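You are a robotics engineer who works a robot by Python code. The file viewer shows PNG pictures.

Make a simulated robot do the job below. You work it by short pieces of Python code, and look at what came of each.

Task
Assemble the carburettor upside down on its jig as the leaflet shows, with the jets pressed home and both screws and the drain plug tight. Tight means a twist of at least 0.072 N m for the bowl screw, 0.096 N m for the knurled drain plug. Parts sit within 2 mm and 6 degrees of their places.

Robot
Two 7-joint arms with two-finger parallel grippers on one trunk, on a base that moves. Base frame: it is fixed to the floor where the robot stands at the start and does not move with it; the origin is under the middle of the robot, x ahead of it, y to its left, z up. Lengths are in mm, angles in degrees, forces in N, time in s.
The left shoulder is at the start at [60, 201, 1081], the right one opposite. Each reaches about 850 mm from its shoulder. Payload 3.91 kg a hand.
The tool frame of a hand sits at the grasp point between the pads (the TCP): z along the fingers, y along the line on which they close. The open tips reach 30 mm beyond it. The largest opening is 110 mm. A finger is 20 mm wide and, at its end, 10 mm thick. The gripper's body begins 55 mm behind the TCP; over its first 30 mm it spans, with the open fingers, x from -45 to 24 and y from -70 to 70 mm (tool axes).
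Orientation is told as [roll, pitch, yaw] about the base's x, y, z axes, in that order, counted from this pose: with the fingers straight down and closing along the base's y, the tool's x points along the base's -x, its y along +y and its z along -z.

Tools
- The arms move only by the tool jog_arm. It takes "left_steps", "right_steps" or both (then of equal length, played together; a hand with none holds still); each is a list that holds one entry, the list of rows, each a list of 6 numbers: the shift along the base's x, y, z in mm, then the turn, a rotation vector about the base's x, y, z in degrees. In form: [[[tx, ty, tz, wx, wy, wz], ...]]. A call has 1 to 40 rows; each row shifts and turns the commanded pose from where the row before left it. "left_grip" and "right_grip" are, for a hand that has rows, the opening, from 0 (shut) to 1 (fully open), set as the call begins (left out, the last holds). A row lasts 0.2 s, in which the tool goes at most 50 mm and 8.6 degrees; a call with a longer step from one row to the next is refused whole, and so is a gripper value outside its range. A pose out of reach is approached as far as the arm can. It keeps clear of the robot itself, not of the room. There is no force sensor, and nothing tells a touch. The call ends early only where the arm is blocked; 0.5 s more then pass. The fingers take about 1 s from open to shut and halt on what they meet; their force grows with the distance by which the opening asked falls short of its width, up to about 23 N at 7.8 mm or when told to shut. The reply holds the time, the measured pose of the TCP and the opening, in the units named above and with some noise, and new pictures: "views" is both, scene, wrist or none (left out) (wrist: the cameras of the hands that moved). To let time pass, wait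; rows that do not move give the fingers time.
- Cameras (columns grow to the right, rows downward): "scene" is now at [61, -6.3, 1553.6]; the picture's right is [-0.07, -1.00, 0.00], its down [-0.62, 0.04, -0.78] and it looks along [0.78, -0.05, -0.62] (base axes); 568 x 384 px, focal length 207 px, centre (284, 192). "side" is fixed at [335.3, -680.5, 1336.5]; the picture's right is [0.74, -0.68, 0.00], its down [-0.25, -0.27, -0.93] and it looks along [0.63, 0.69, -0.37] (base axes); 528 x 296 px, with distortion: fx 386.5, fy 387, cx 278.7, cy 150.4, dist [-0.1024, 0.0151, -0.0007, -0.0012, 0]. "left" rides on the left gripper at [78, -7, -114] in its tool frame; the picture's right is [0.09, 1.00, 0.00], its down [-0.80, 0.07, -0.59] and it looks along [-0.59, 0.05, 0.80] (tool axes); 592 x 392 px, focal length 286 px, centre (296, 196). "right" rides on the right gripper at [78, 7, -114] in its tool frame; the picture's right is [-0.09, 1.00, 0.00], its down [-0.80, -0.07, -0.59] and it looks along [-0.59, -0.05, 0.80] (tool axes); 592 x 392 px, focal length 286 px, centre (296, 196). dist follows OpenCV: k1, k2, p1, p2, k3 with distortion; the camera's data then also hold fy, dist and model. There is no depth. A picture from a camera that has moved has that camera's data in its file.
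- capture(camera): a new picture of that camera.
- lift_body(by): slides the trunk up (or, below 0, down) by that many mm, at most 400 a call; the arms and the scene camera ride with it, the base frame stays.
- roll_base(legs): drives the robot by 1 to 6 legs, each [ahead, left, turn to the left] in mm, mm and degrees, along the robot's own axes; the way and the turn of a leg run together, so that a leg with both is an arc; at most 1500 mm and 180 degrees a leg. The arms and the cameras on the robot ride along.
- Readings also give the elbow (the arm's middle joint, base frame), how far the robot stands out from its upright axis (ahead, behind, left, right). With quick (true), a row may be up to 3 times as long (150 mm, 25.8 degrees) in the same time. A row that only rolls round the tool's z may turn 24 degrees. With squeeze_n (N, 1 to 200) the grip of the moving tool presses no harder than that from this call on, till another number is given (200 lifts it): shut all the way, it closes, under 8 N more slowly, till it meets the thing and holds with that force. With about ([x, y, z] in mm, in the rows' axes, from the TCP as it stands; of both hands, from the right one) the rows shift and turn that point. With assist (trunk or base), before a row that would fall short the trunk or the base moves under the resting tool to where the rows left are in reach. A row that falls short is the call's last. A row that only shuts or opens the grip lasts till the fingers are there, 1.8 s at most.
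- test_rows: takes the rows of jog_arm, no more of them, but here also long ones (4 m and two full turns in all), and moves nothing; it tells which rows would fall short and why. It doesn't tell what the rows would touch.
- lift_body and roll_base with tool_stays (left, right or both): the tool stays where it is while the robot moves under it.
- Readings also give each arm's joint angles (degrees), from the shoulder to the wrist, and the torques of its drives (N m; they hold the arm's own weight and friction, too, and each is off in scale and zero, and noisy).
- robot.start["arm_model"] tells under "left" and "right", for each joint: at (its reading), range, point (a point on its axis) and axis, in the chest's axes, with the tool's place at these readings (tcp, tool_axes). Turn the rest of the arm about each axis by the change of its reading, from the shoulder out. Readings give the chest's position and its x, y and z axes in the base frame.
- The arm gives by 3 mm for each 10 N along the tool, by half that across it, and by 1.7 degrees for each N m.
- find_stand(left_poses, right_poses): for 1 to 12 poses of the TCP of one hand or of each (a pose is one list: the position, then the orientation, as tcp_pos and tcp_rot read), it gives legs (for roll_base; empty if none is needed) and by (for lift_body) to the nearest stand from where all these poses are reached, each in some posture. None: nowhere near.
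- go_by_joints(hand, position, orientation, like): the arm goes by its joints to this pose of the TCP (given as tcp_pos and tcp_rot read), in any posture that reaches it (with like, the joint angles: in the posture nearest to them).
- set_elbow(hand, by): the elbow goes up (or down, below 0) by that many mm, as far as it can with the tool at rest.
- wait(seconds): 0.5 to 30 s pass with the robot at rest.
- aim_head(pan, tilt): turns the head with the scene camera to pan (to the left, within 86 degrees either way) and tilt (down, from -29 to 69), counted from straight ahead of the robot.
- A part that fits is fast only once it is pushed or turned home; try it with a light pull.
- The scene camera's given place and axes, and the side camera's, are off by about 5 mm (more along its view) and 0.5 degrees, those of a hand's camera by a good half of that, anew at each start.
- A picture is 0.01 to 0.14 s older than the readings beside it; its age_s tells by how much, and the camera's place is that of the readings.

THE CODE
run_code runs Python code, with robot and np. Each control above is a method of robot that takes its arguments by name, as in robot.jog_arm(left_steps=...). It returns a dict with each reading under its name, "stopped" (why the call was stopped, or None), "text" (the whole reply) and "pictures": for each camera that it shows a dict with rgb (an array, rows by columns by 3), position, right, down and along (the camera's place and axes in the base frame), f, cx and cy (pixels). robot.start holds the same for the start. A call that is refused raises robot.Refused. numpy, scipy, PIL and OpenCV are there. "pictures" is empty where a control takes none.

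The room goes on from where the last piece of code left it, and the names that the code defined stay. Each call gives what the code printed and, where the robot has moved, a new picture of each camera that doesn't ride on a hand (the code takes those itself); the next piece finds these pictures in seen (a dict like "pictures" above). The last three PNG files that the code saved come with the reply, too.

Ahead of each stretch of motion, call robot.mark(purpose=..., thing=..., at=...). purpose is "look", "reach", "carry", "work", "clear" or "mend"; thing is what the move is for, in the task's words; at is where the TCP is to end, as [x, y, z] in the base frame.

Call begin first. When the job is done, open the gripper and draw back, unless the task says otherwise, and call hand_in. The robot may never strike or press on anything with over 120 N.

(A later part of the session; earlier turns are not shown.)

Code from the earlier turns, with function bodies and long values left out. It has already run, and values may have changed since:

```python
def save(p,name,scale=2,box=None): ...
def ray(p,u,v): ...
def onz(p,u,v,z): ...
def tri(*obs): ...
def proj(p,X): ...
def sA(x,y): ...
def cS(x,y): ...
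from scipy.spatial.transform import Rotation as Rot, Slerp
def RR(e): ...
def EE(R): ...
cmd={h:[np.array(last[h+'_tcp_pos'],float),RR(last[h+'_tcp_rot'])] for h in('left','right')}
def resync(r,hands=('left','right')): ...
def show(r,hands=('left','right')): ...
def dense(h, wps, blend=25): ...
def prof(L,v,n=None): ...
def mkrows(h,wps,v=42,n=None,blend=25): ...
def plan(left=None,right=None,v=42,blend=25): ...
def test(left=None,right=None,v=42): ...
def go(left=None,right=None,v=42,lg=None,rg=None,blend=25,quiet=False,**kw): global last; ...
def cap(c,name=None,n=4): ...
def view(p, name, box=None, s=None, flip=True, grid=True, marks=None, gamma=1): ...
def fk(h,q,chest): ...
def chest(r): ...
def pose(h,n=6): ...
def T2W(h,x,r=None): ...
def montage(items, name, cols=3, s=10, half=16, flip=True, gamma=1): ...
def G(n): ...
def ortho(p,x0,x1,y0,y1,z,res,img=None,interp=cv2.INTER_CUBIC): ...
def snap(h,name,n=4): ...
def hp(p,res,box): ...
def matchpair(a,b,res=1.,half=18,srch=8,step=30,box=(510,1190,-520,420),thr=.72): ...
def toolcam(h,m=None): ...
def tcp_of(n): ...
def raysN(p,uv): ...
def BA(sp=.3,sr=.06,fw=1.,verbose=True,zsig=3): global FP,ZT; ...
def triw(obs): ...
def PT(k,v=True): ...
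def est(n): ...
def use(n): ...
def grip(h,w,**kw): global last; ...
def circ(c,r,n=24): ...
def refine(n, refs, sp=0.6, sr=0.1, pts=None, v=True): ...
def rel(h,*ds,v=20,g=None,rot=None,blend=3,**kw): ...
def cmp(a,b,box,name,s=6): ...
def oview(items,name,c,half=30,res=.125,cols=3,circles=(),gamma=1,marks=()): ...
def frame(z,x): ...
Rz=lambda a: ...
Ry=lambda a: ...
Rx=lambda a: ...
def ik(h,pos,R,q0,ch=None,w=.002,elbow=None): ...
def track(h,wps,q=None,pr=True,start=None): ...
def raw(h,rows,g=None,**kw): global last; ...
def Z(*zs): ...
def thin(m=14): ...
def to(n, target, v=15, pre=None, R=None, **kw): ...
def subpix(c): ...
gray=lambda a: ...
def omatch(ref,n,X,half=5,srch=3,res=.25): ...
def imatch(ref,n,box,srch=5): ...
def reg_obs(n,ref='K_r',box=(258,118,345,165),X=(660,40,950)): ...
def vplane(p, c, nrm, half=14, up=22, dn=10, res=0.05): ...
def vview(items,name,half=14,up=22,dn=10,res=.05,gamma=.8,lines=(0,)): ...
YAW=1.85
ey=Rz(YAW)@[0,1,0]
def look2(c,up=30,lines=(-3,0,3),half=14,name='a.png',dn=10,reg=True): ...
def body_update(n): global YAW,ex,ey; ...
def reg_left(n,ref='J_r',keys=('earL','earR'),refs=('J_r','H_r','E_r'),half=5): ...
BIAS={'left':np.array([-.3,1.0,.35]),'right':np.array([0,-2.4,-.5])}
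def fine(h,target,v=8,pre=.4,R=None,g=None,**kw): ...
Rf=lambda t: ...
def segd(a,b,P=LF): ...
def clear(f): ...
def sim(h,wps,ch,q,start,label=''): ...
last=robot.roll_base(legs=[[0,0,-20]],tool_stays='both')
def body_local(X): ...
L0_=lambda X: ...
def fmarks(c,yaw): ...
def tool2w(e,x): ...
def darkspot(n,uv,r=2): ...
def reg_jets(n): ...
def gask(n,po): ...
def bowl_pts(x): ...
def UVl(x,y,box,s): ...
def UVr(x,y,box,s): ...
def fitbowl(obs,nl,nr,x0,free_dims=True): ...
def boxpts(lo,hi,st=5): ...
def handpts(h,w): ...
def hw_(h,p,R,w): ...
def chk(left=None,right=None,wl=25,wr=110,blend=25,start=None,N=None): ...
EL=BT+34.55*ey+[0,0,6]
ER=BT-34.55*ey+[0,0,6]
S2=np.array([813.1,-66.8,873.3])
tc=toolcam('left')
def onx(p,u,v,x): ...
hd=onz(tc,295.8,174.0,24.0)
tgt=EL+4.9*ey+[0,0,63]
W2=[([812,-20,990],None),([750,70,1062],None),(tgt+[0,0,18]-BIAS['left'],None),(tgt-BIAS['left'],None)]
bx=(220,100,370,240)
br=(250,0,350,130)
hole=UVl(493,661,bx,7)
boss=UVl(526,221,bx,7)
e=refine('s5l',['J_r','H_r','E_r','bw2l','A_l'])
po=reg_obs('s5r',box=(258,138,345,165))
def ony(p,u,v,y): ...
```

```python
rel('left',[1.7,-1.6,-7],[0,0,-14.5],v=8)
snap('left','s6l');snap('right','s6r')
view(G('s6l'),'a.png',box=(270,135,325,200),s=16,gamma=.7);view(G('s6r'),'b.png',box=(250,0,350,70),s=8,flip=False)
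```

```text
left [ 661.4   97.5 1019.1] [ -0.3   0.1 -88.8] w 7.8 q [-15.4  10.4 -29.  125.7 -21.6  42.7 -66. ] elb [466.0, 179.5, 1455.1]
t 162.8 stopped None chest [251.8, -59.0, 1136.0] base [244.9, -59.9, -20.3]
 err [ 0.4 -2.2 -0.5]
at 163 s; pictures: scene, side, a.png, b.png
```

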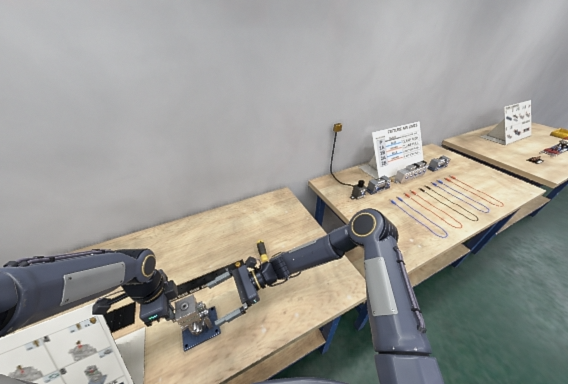

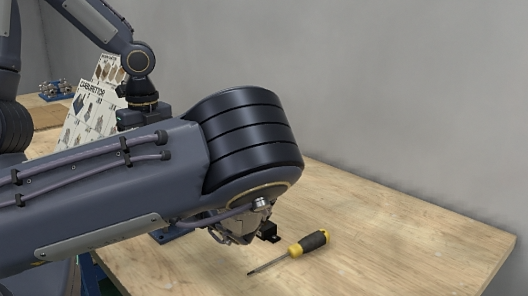

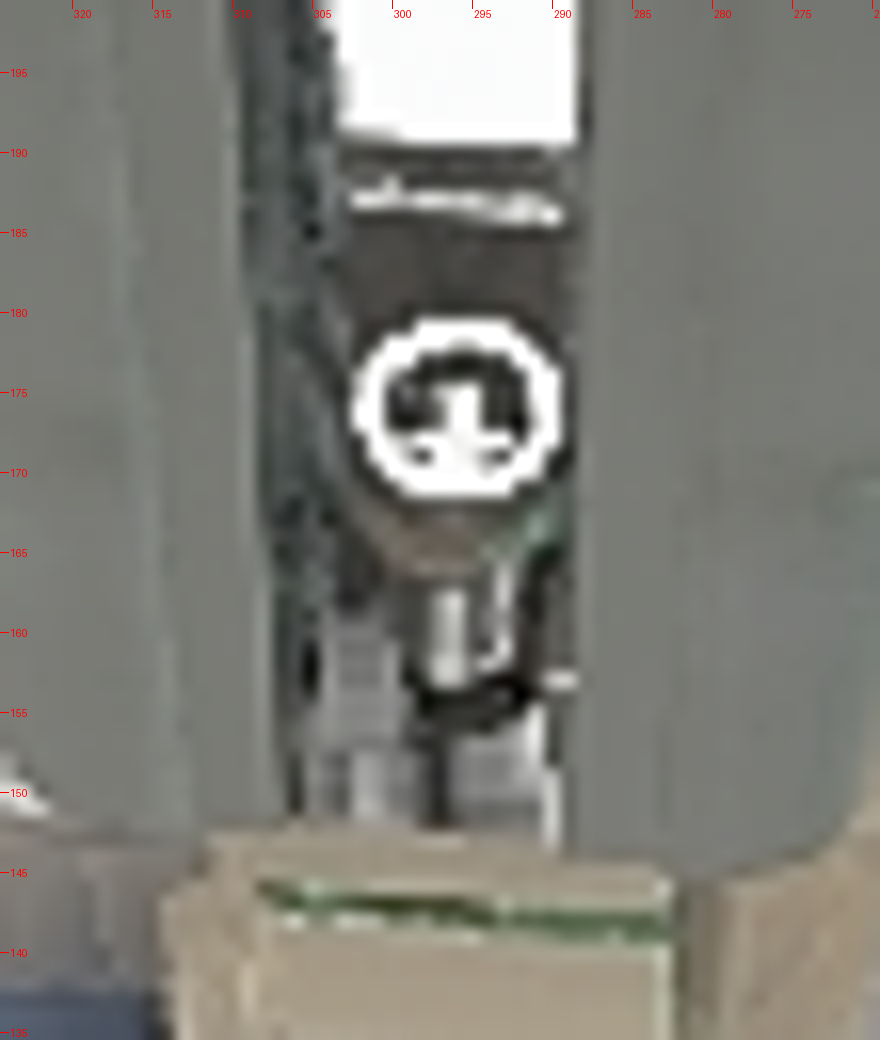

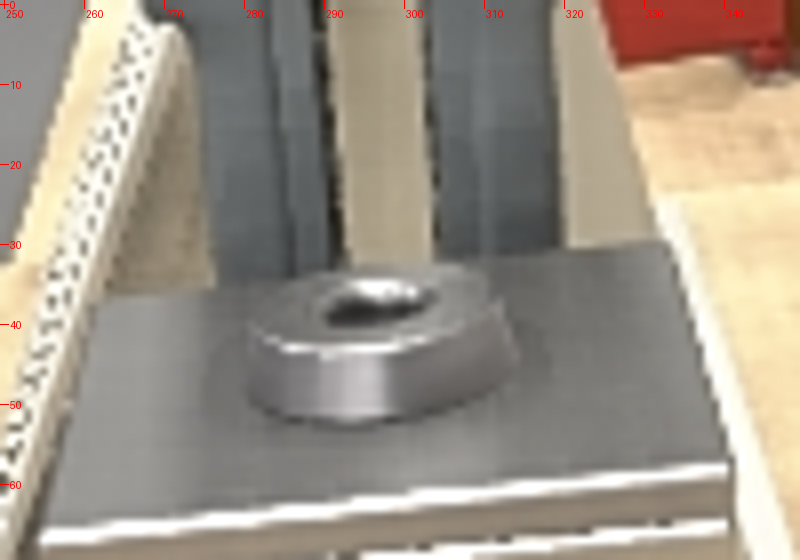

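```python
print('hole in tool',onz(tc,295.1,157.8,41.8),'lid edge',onz(tc,296,190.5,41.8-21.6))
rel('left',[-.7,.1,-.8],[0,0,-8.2],v=3)
snap('left','s7l');snap('right','s7r')
view(G('s7l'),'a.png',box=(270,135,325,205),s=14,gamma=.7);print(last['left_joint torques'])
```

```text
hole in tool [-4.6 -0.5 41.8] lid edge [-14.3   0.9  20.2]
left [ 660.7   99.6 1008.8] [ -0.2   0.1 -88.8] w 7.8 q [-14.7  11.9 -29.1 126.5 -21.5  40.4 -66.2] elb [474.4, 180.6, 1454.7]
t 164.1 stopped None chest [251.8, -58.9, 1136.0] base [244.9, -59.9, -20.3]
 err [ 0.4 -0.2 -1.8]
[-2.51, -3.57, 1.05, -5.3, 0.1, -0.22, 0.02]
at 164 s; pictures: scene, side, a.png
```

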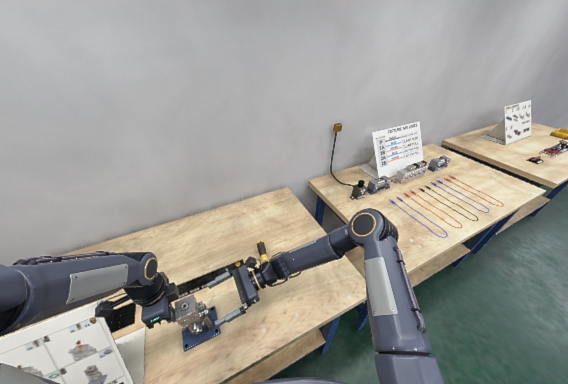

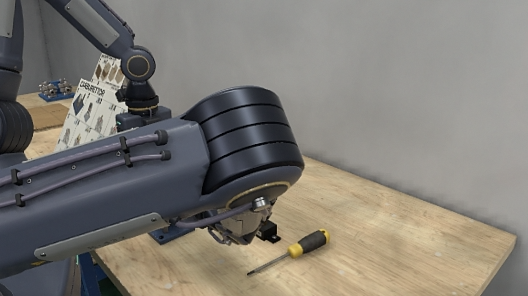

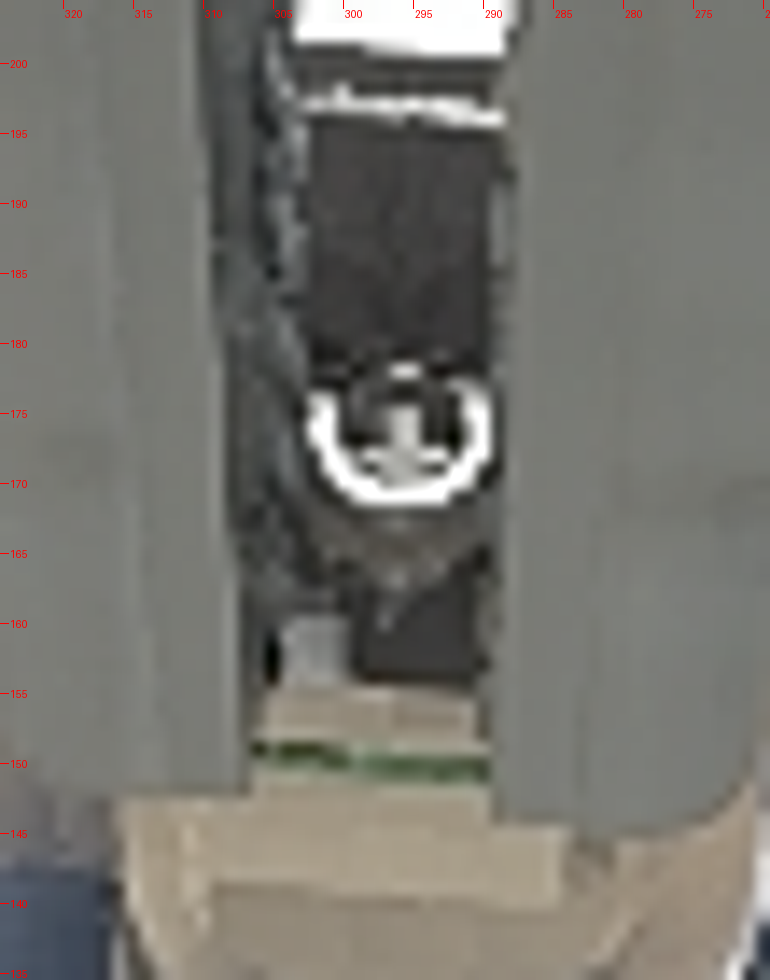

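```python
robot.mark(purpose="clear",thing="bowl screw",at=[660,100,1041])
grip('left',18)
snap('left','s8l')
rel('left',[0,0,32],v=16)
snap('left','s9l');snap('right','s9r')
view(G('s8l'),'a.png',box=(270,135,325,205),s=14,gamma=.7);view(G('s9l'),'b.png',box=(270,120,325,180),s=14,gamma=.7)
```

```text
left [ 660.6   99.8 1009.2] [  0.1  -0.3 -88.9] w 18.1 q [-14.6  11.5 -29.1 126.8 -21.6  40.  -66.2] elb [468.2, 176.4, 1455.6]
t 165.0 stopped None chest [251.7, -59.0, 1136.0] base [244.9, -59.9, -20.3]
left [ 660.3   98.4 1042. ] [  0.3  -0.2 -88.8] w 18.1 q [-17.    6.4 -28.1 124.7 -22.6  47.7 -64.6] elb [446.3, 194.1, 1455.4]
t 166.1 stopped None chest [251.7, -59.0, 1136.0] base [244.9, -59.9, -20.3]
 err [-0.  -1.4 -0.6]
at 166 s; pictures: scene, side, a.png, b.png
```

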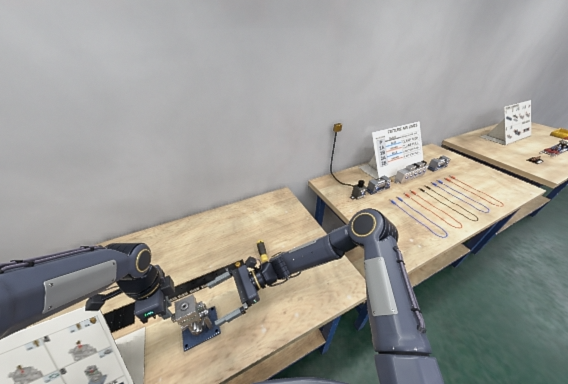

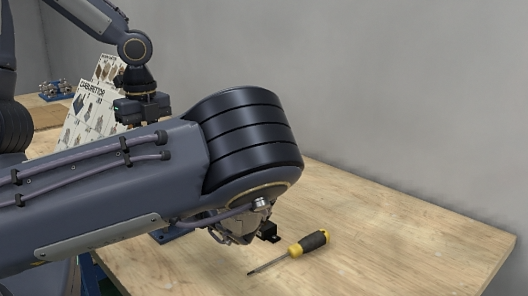

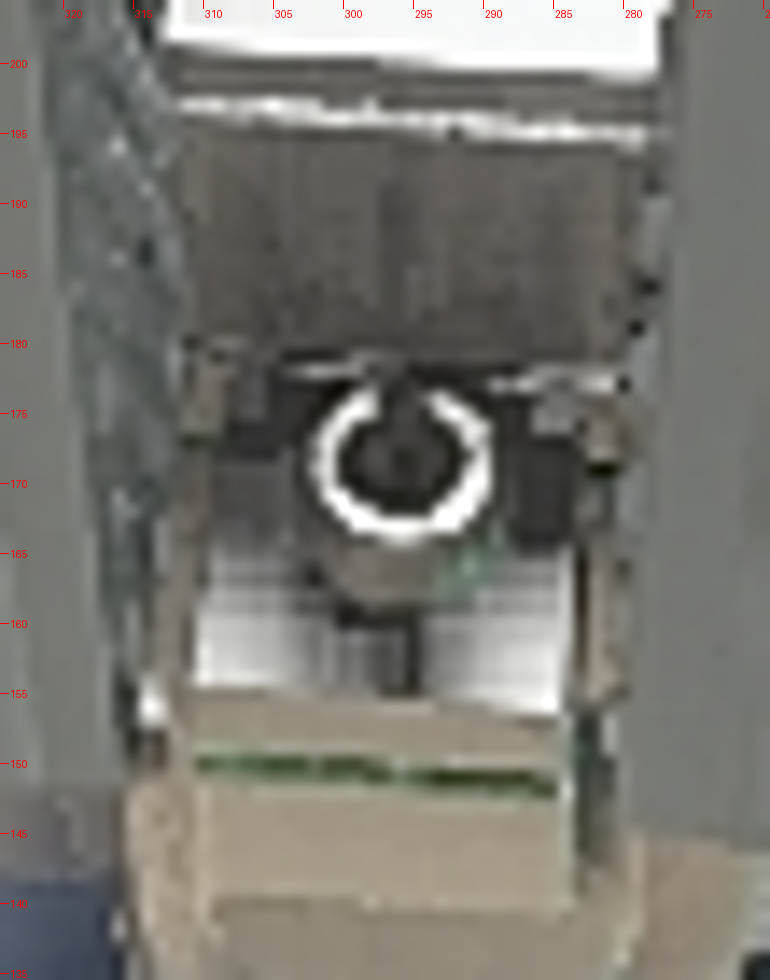

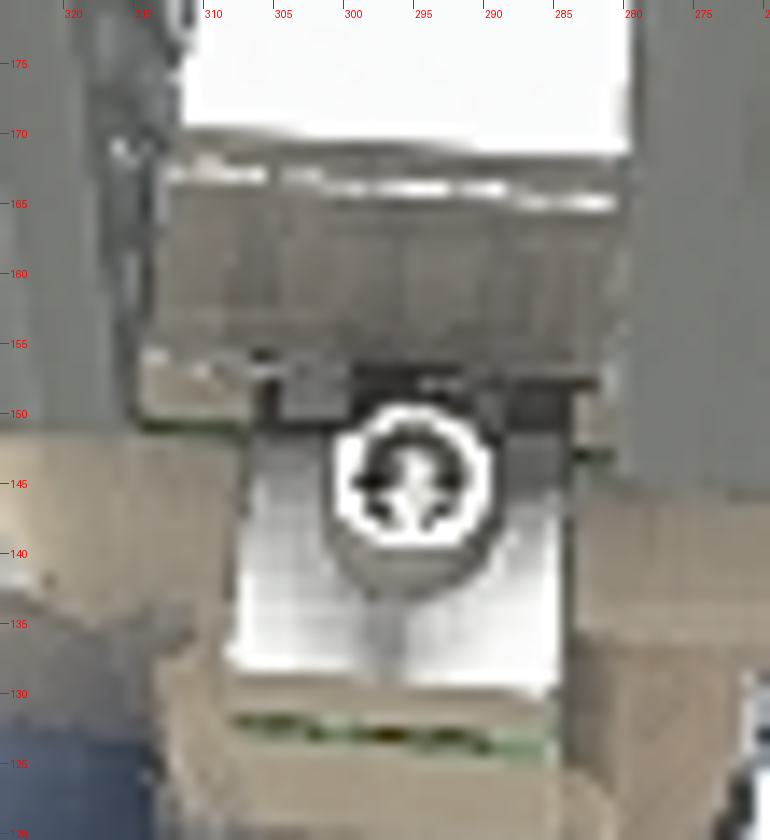

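```python
T2=S2-4.7*ey+[0,0,24.4]
robot.mark(purpose="reach",thing="bowl screw",at=[float(x) for x in T2])
W3=[([700,85,1062],None),([813.8,-40,1040],None),([813.8,-70,985],None),(T2+[.6,1.9,22],None)]
chk(left=W3,wl=18);test(left=W3)
go(left=W3,v=36,blend=35)
snap('left','t1l');e=refine('t1l',['K_l','P_l','s1l','A_r'])
view(G('t1l'),'a.png',box=(265,120,325,200),s=12,marks=[S2])
```

```text
{'lbowl': (13.9, 0.0), 'lboss': (20.8, 0.03), 'lears': (35.1, 0.0), 'ljig': (50.6, 0.0), 'hands': (13.3, 1.0), 'lrack': (23.7, 1.0), 'lbench': (49.4, 1.0)}
every row is in reach
left [814.5 -69.6 916.7] [ -0.1   0.  -88.8] w 18.1 q [-15.   52.8 -20.8  87.1  -5.2  42.7 -62.8] elb [623.4, 27.1, 1351.8]
t 168.9 stopped None chest [254.0, -60.4, 1136.2] base [244.9, -59.9, -20.3]
 err [ 0.7 -0.  -3. ]
t1l 46 pts rms 0.62 e [0.03, 0.1, 1.38, -0.01, 0.03, 0.12] tcp [814.29, -69.7, 917.1] [-0.13, -0.03, -88.81]
at 169 s; pictures: scene, side, a.png
```

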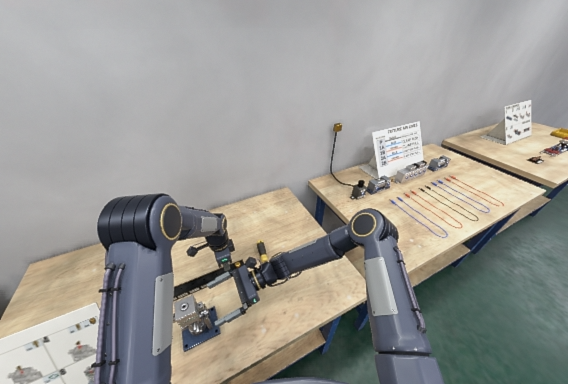

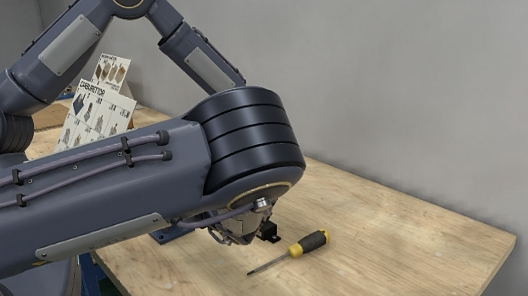

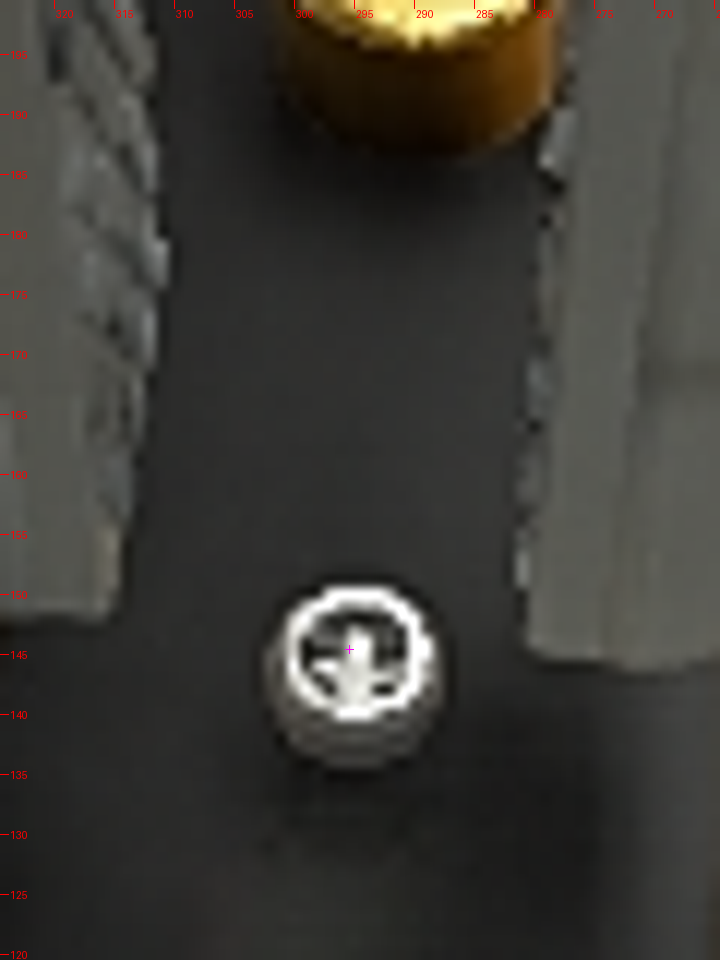

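```python
S2=np.array([812.9,-66.75,873.3]);T2=S2-4.7*ey+[0,0,24.6]
BIAS['left']=np.array([0,-.9,-.8])
fine('left',T2,v=6,pre=.5)
snap('left','t2l');e=refine('t2l',['K_l','P_l','s1l','A_r'])
view(G('t2l'),'a.png',box=(265,130,325,200),s=12,marks=[S2])
print(Rot.from_matrix(e[1]).inv().apply(S2-e[0]))
```

```text
left [812.8 -71.3 896.8] [ -0.1  -0.1 -88.7] w 18.1 q [-14.2  55.1 -20.4  87.   -5.2  40.4 -62.5] elb [628.4, 19.8, 1343.0]
t 170.3 stopped None chest [253.9, -60.4, 1136.2] base [244.9, -59.9, -20.3]
 err [-0.2 -0.8 -1.9]
t2l 32 pts rms 0.82 e [-1.86, -0.44, -0.87, -0.04, 0.04, -0.04] tcp [813.07, -71.71, 897.8] [-0.15, -0.06, -88.81]
[ 5.  -0.  24.5]
at 170 s; pictures: scene, side, a.png
```

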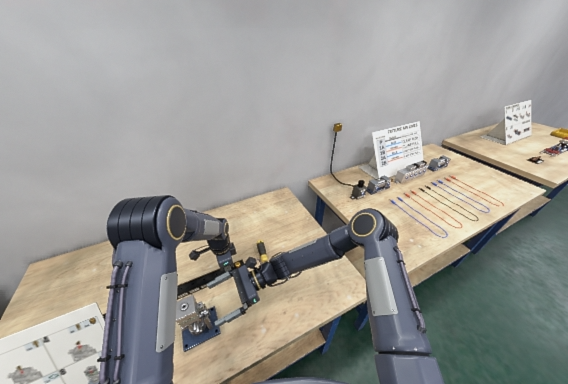

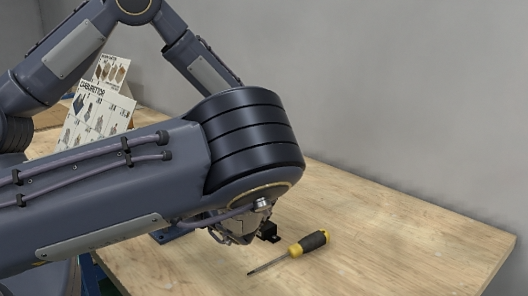

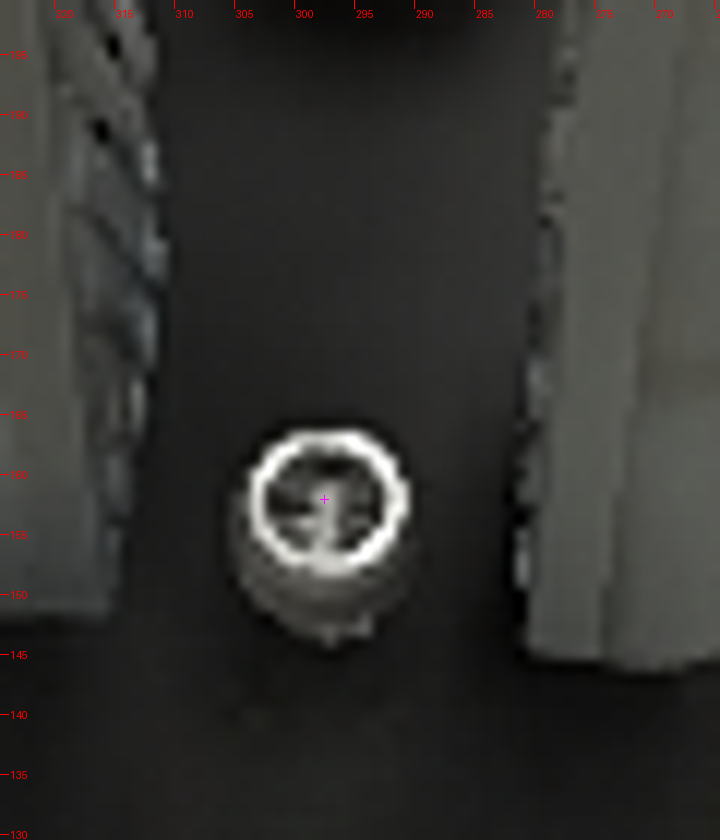

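```python
grip('left',0)
robot.mark(purpose="carry",thing="bowl screw",at=[float(x) for x in ER+[0,-5,32]])
rel('left',[0,0,18],v=9,quiet=True)
tgt=ER+[.7,-.3,0]-5.0*ey+[0,0,64]
W4=[([813,-62,985],None),([770,0,1062],None),(tgt+[0,.8,20],None),(tgt+[0,.8,0],None)]
chk(left=W4,wl=8)
go(left=W4,v=32,blend=30)
snap('left','t3l');snap('right','t3r')
bx=(250,120,345,215);br=(255,10,345,130)
view(G('t3l'),'a.png',box=bx,s=10,gamma=.8);view(G('t3r'),'b.png',box=br,s=9,flip=False)
```

```text
left [813.  -72.2 897.1] [ -0.2  -0.1 -88.7] w 8.1 q [-14.1  55.2 -20.3  86.9  -5.2  40.4 -62.5] elb [634.1, 19.9, 1338.9]
t 171.1 stopped None chest [253.9, -60.5, 1136.2] base [244.9, -59.9, -20.3]
{'lrack': (20.7, 0.0), 'lbench': (46.4, 0.0), 'hands': (12.5, 0.0), 'lbowl': (12.8, 1.0), 'lboss': (21.2, 1.0), 'lears': (34.0, 1.0), 'ljig': (49.5, 1.0)}
left [ 660.9   20.  1039.5] [ -0.2   0.  -88.7] w 8.1 q [-26.5  14.4 -24.9 122.1 -19.1  47.4 -52.9] elb [474.5, 157.9, 1456.3]
t 175.0 stopped None chest [251.9, -59.2, 1136.3] base [244.9, -59.9, -20.3]
 err [-0.6 -1.6 -2. ]
at 175 s; pictures: scene, side, a.png, b.png
```

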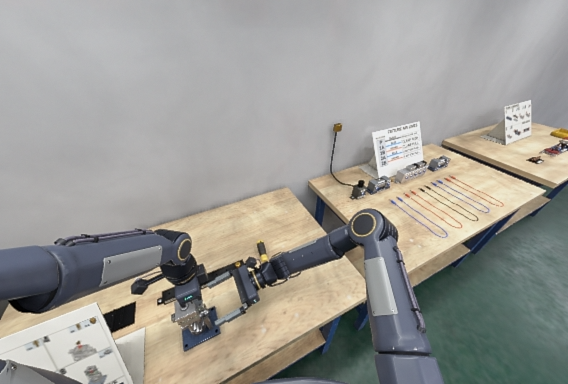

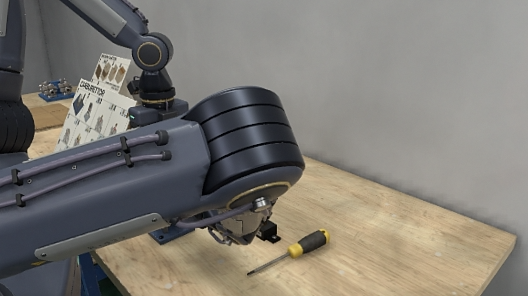

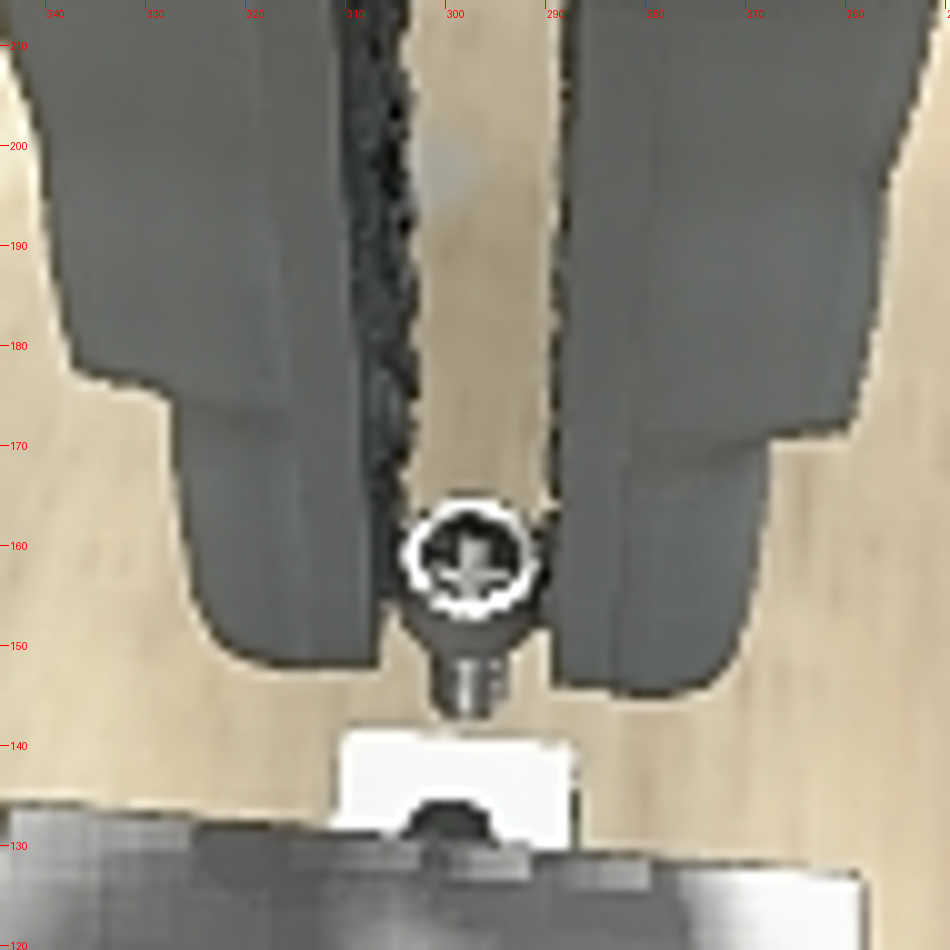

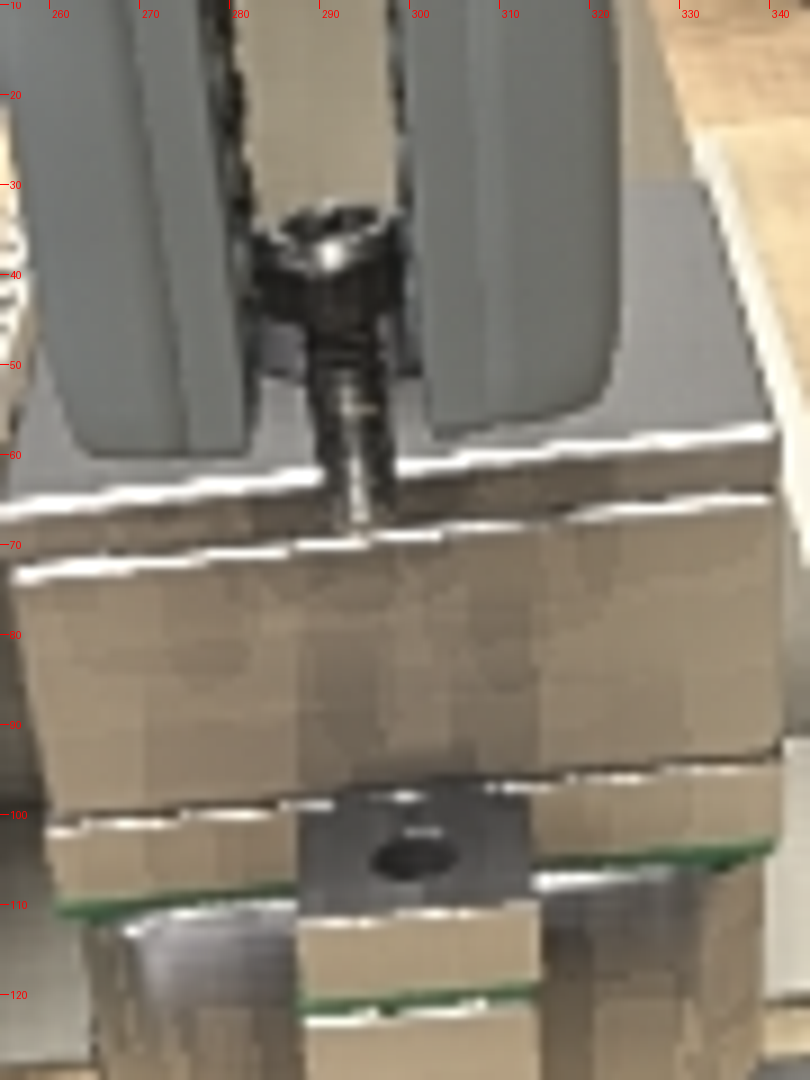

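```python
pl=G('t3l');po=reg_obs('t3r',box=(258,138,345,165))
def T2_(a,b): return tri((pl,*UVl(*a,bx,10)),(po,*UVr(*b,br,9)))
H_,r_=T2_((448,840),(413,857));print('hole',H_,r_)
A_,r_=T2_((469,556),(329,220));print('head top',A_,r_)
B_,r_=T2_((468,686),(360,522));print('tip',B_,r_)
print('ear corners',T2_((340,730),(541,901)),T2_((578,742),(298,924)))
print('head in tool',onz(tc,*UVl(469,556,bx,10),24.3),'tip edge',onz(tc,*UVl(465,720,bx,10),40))
print('d',H_-B_,H_-A_)
```

```text
obs shift [-0.15, -0.21] 0.9
hole [661.4  26.  978. ] [0.2, 0.2]
head top [ 660.    26.4 1017.5] [0.2, 0.2]
tip [ 660.1   25.9 1000.7] [0.2, 0.2]
ear corners (array([669.8,  18.9, 978.1]), [0.1, 0.1]) (array([653.7,  18. , 978.2]), [0.0, 0.0])
head in tool [ 4.4  0.1 24.3] tip edge [ 6.9  0.2 40. ]
d [  1.3   0.1 -22.6] [  1.5  -0.4 -39.5]
at 175 s; pictures: none, as the robot has not moved
```

```python
rel('left',[1.0,-.1,-7],[0,0,-14.8],v=8)
snap('left','t4l');snap('right','t4r')
bx=(270,135,325,190);br=(275,60,330,125)
view(G('t4l'),'a.png',box=bx,s=16,gamma=.8);view(G('t4r'),'b.png',box=br,s=16,flip=False,gamma=.7)
```

```text
left [ 663.2   19.5 1019.4] [ -0.2  -0.1 -88.7] w 8.1 q [-26.9  18.  -27.6 123.1 -17.5  42.4 -54.9] elb [487.5, 139.9, 1453.7]
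t 176.4 stopped None chest [251.8, -59.1, 1136.0] base [244.9, -59.9, -20.3]
 err [ 0.7 -2.  -0.3]
at 176 s; pictures: scene, side, a.png, b.png
```

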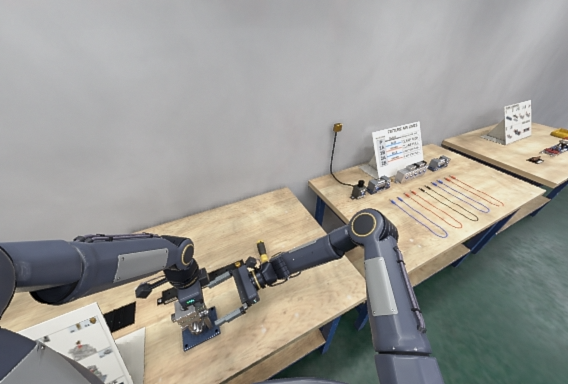

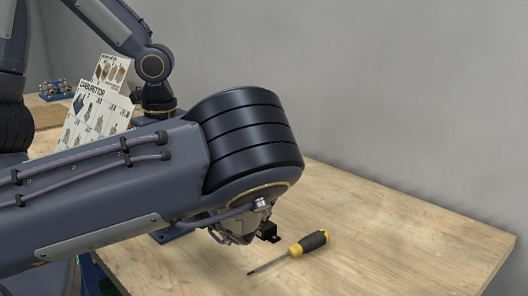

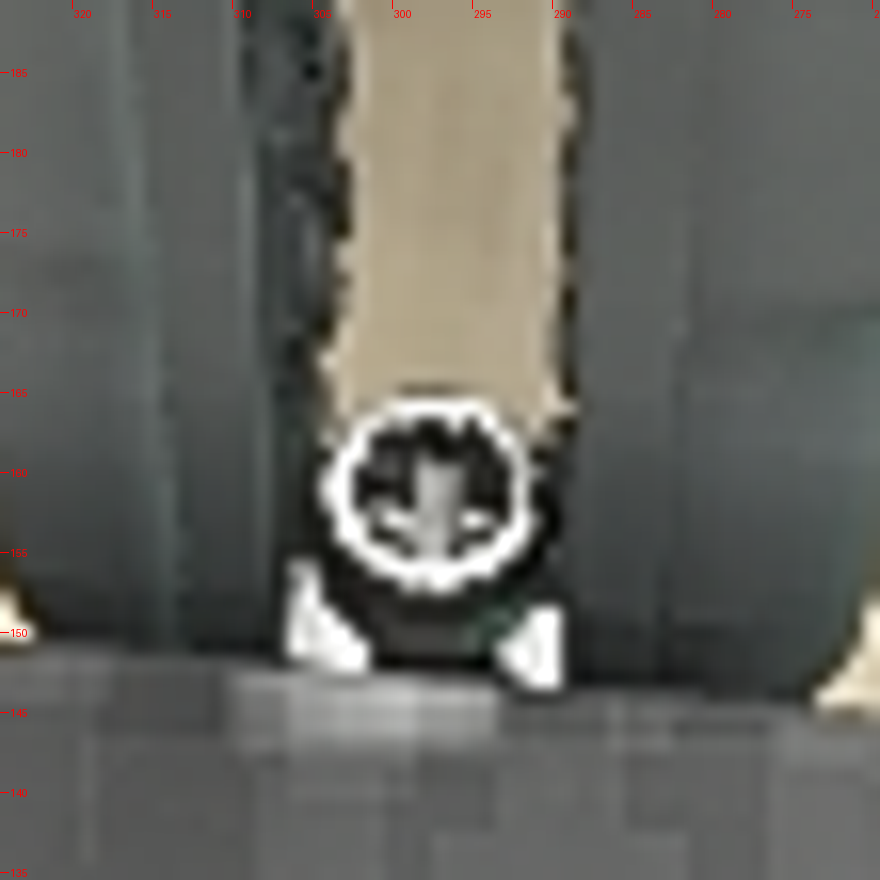

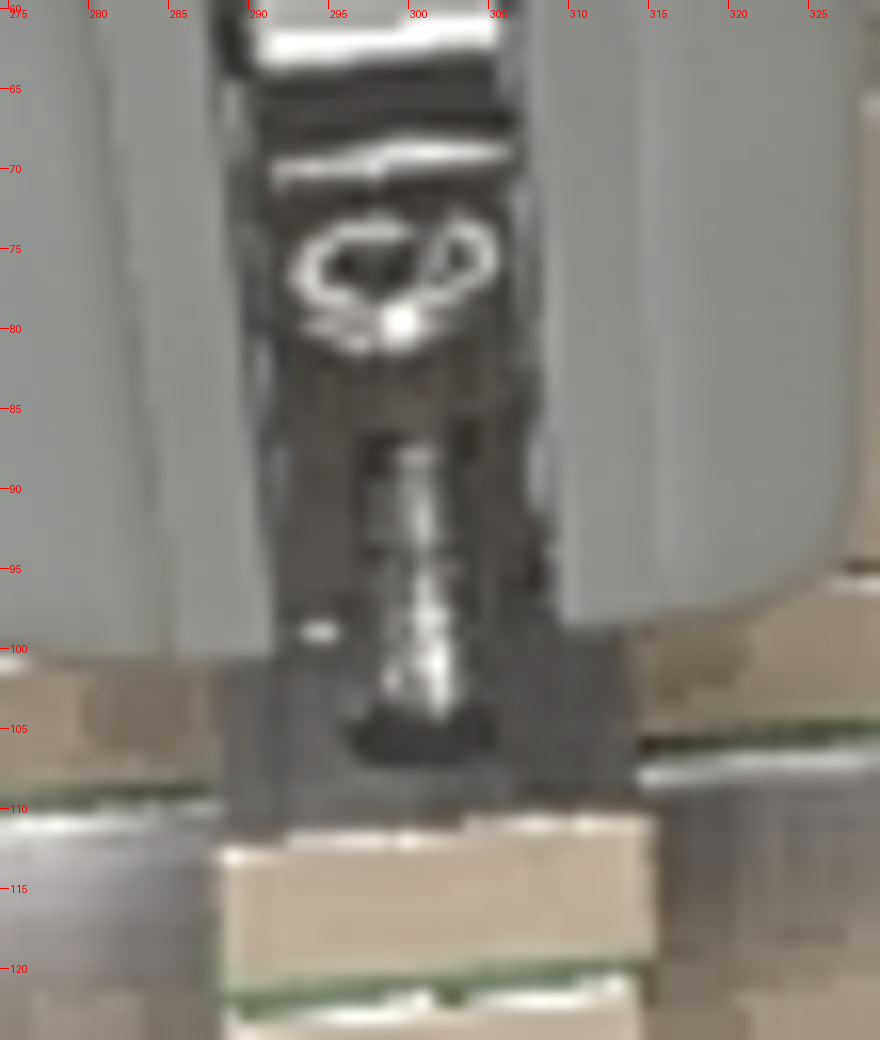

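```python
LE,_=tri((pl,*UVl(448,843,(250,120,345,215),10)),(po,*UVr(400,467,(255,10,345,130),9)));print('lid edge',LE,LE-H_)
po4=reg_obs('t4r',box=(258,138,345,165))
def f(d):
    p=dict(pl);p['position']=pl['position']+d
    a=proj(p,LE);return [a[1]-(147.3+(a[0]-297.5)*.085),*(np.array(proj(po4,A_+d))-[299.2,75.7])]
s=least_squares(f,[1,0,-21]);print(s.x,'tip-hole',B_+s.x-H_,'head-hole',A_+s.x-H_)
```

```text
lid edge [661.3  35.7 999.9] [-0.2  9.7 21.8]
obs shift [0.23, 0.04] 0.93
[  1.8   0.2 -21.7] tip-hole [0.5 0.1 0.9] head-hole [ 0.4  0.6 17.8]
at 176 s; pictures: none, as the robot has not moved
```

```python
rel('left',[-.5,-.3,-.6],[0,0,-8.6],v=3)
snap('left','t5l');snap('right','t5r')
br=(275,70,330,130)
view(G('t5r'),'a.png',box=br,s=16,flip=False,gamma=.7);print(last['left_joint torques'])
```

```text
left [ 661.    19.1 1009.5] [ -0.2  -0.1 -88.7] w 8.1 q [-26.4  19.2 -27.5 123.7 -17.4  40.5 -54.9] elb [489.3, 133.4, 1450.1]
t 177.6 stopped None chest [251.8, -59.1, 1136.0] base [244.9, -59.9, -20.3]
 err [-1.  -2.1 -1. ]
[-3.25, -4.1, 0.72, -5.39, -0.06, 0.04, 0.13]
at 178 s; pictures: scene, side, a.png
```

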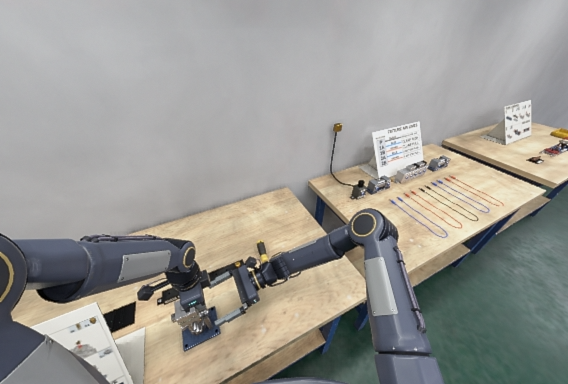

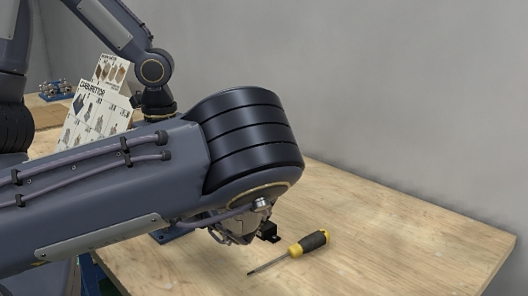

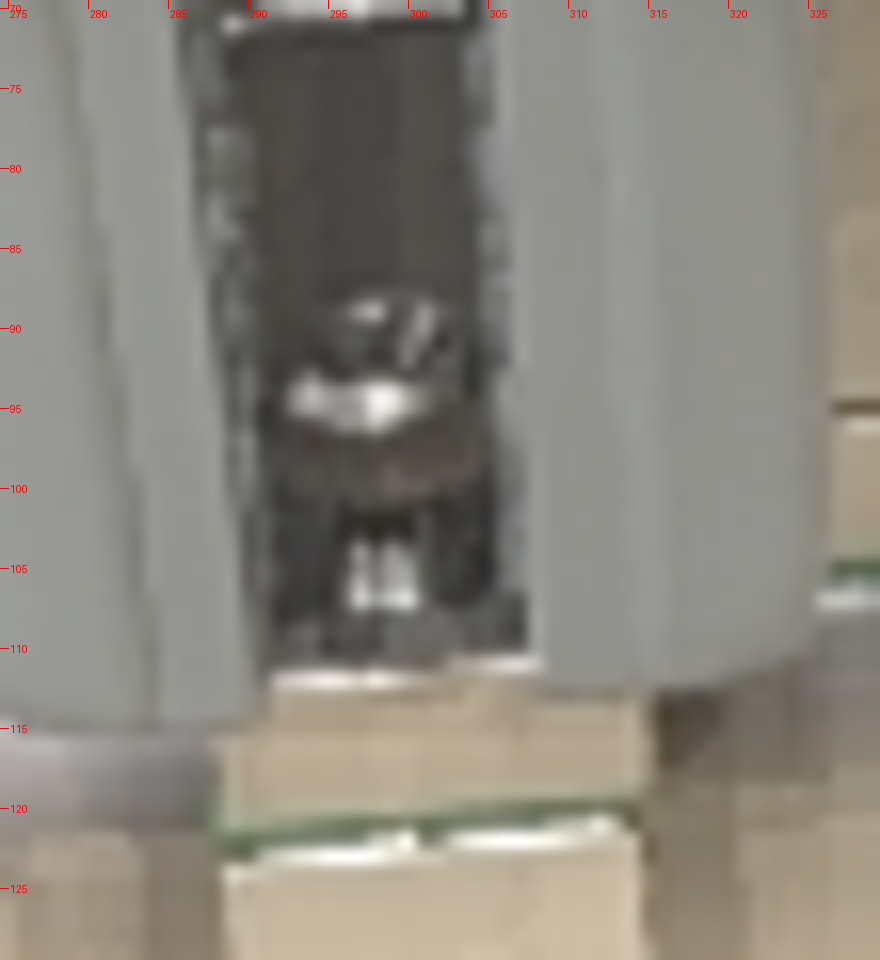

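```python
robot.mark(purpose="clear",thing="bowl screw",at=[662,21,1050])
grip('left',18)
rel('left',[0,0,40],v=20)
snap('left','t6l');snap('right','t6r')
view(G('t6r'),'a.png',box=br,s=16,flip=False,gamma=.7);view(G('t6l'),'b.png',box=(240,20,360,160),s=7,gamma=.9)
```

```text
left [ 661.6   20.8 1010. ] [ -0.3  -0.1 -88.8] w 17.9 q [-26.2  19.4 -27.4 123.7 -17.3  40.4 -55.1] elb [489.3, 133.4, 1450.1]
t 178.4 stopped None chest [251.8, -59.1, 1136.0] base [244.9, -59.9, -20.3]
left [ 662.9   18.3 1050.9] [ -0.2  -0.1 -88.8] w 17.9 q [-29.2  13.4 -26.9 120.9 -18.4  49.6 -53.4] elb [468.8, 157.9, 1457.6]
t 179.5 stopped None chest [251.7, -59.0, 1136.0] base [244.9, -59.9, -20.3]
 err [ 0.9 -2.9  0.4]
at 180 s; pictures: scene, side, a.png, b.png
```

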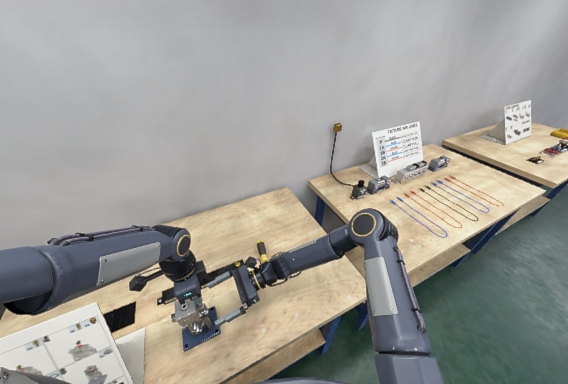

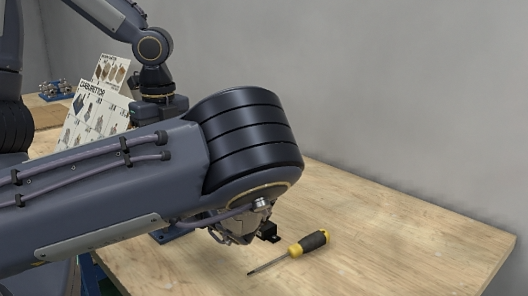

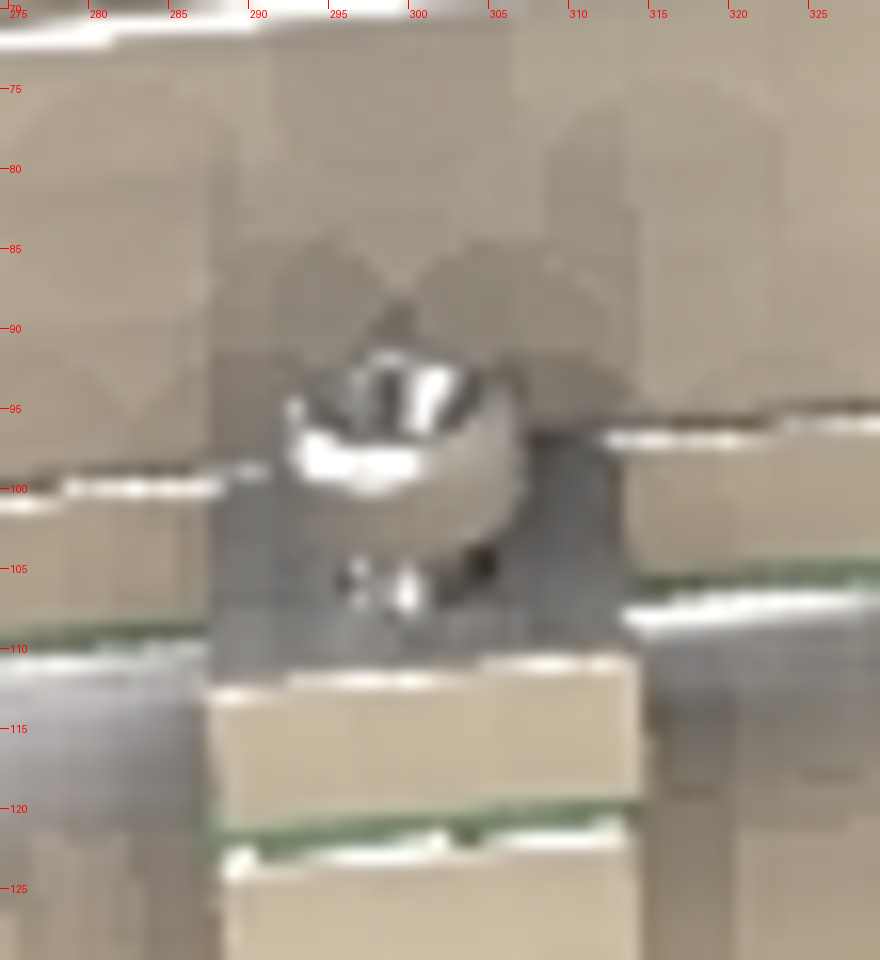

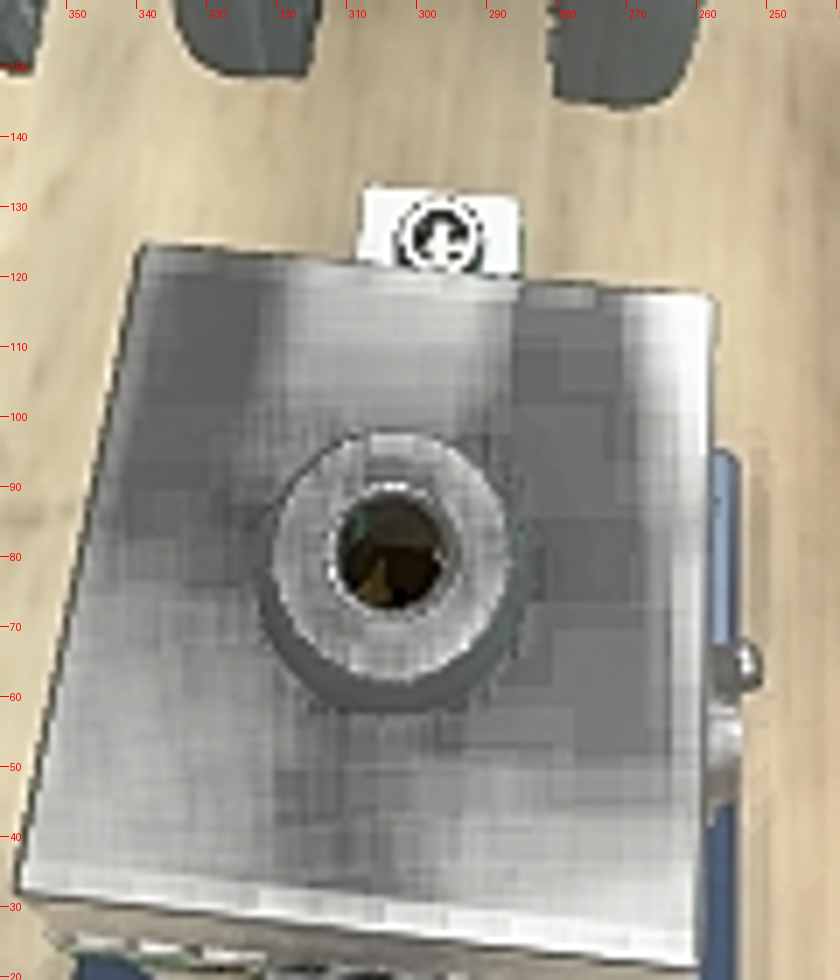

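```python
def orthoUV(n,x,y,z=852): return proj(G(n),[x,y,z])
def tq(pts): return tri(*[(G(n),*orthoUV(n,x,y)) for n,x,y in pts])
TIP,r1=tq([('A_r',692.5,-205.2),('J_r',691.3,-199.2),('H_r',690.8,-197.8),('E_r',692,-199.7)])
NK,r2=tq([('A_r',796,-217),('J_r',796,-217.2),('H_r',796,-217.5),('E_r',796,-217)])
print(TIP,r1,NK,r2)
ax=(NK-TIP)/np.linalg.norm(NK-TIP);print(ax,np.linalg.norm(NK-TIP))
def sdpts(nk,ax):
    u=np.cross(ax,[.3,.5,.8]);u/=np.linalg.norm(u);v=np.cross(ax,u);P=[]
    for s in np.arange(-102,109,3.):
        r=2.6 if s<0 else 12.5 if s<27 else 14.3
        P+=[nk+s*ax+r*(np.cos(a)*u+np.sin(a)*v) for a in np.linspace(0,2*np.pi,6 if s<0 else 16,endpoint=False)]
    return np.array(P)
zt=np.array([0,0,-1.]);zt=zt-ax*(zt@ax);zt/=np.linalg.norm(zt);Rpk=np.column_stack([ax,np.cross(zt,ax),zt]);print(EE(Rpk))
Ppk=NK+28*ax-18*zt;print(Ppk)
Rho=Rz(YAW)@np.array([[0,1,0],[0,0,1],[1,0,0.]]);print(Rho,EE(Rho))
Pho=np.array([661.5,-45,997])
RL0=RR([0,0,YAW])
pr=cmd['right'][0]
Rm=Rot.from_matrix([cmd['right'][1],Rpk]).mean().as_matrix()
WR=[(pr+[5,-45,12],None),([745,-160,1000],Rm),(Ppk-100*zt,Rpk),(Ppk-62*zt,None)]
WL=[([662,15,1085],None),([661,-27,1119],RL0)]
qr,er=sim('right',WR+[(Ppk,None)],chest(last),last['right_joint angles'],cmd['right'],'R pick')
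ql,el=sim('left',WL,chest(last),last['left_joint angles'],cmd['left'],'L wait')
s=chk(left=WL,right=WR,wl=45,wr=110)
test(left=WL,right=WR)
```

```text
[ 694.1 -205.1  845.3] [0.0, 0.2, 0.2, 0.3] [ 795.8 -217.   852.2] [0.1, 0.0, 0.2, 0.2]
[ 1.  -0.1  0.1] 102.71114699380168
[  0.    3.9 173.3]
[ 822.4 -220.1  872.1]
solution.py:74: UserWarning: Gimbal lock detected. Setting third angle to zero since it is not possible to uniquely determine all angles.
[[ 0.  1. -0.]
 [ 0.  0.  1.]
 [ 1.  0.  0.]] [88.7 90.   0. ]
R pick q [-43.6  88.9 -54.1  55.   44.4  58.3 171.8] err 0.0 elb [ 541.5 -149.2 1222.4] {'up': 357, 'elb': 352, 'fore': 358, 'wr': 304, 'cam': 317, 'body': 305} q7rng 39.0 172.0
L wait q [-46.2  12.8 -34.  111.2 -14.   63.3  40.9] err 0.0 elb [ 446.2  150.7 1464.2] {'up': 256, 'elb': 360, 'fore': 206, 'wr': 156, 'cam': 103, 'body': 166} q7rng -54.0 41.0
{'lbowl': (21.7, 0.0), 'lboss': (29.0, 0.0), 'lears': (45.0, 0.0), 'ljig': (58.5, 0.0), 'rbowl': (45.2, 0.0), 'rears': (48.6, 0.0), 'rjig': (14.9, 0.0), 'hands': (58.3, 0.0), 'rrack': (42.0, 1.0)}
every row is in reach
at 180 s; pictures: scene, side
```

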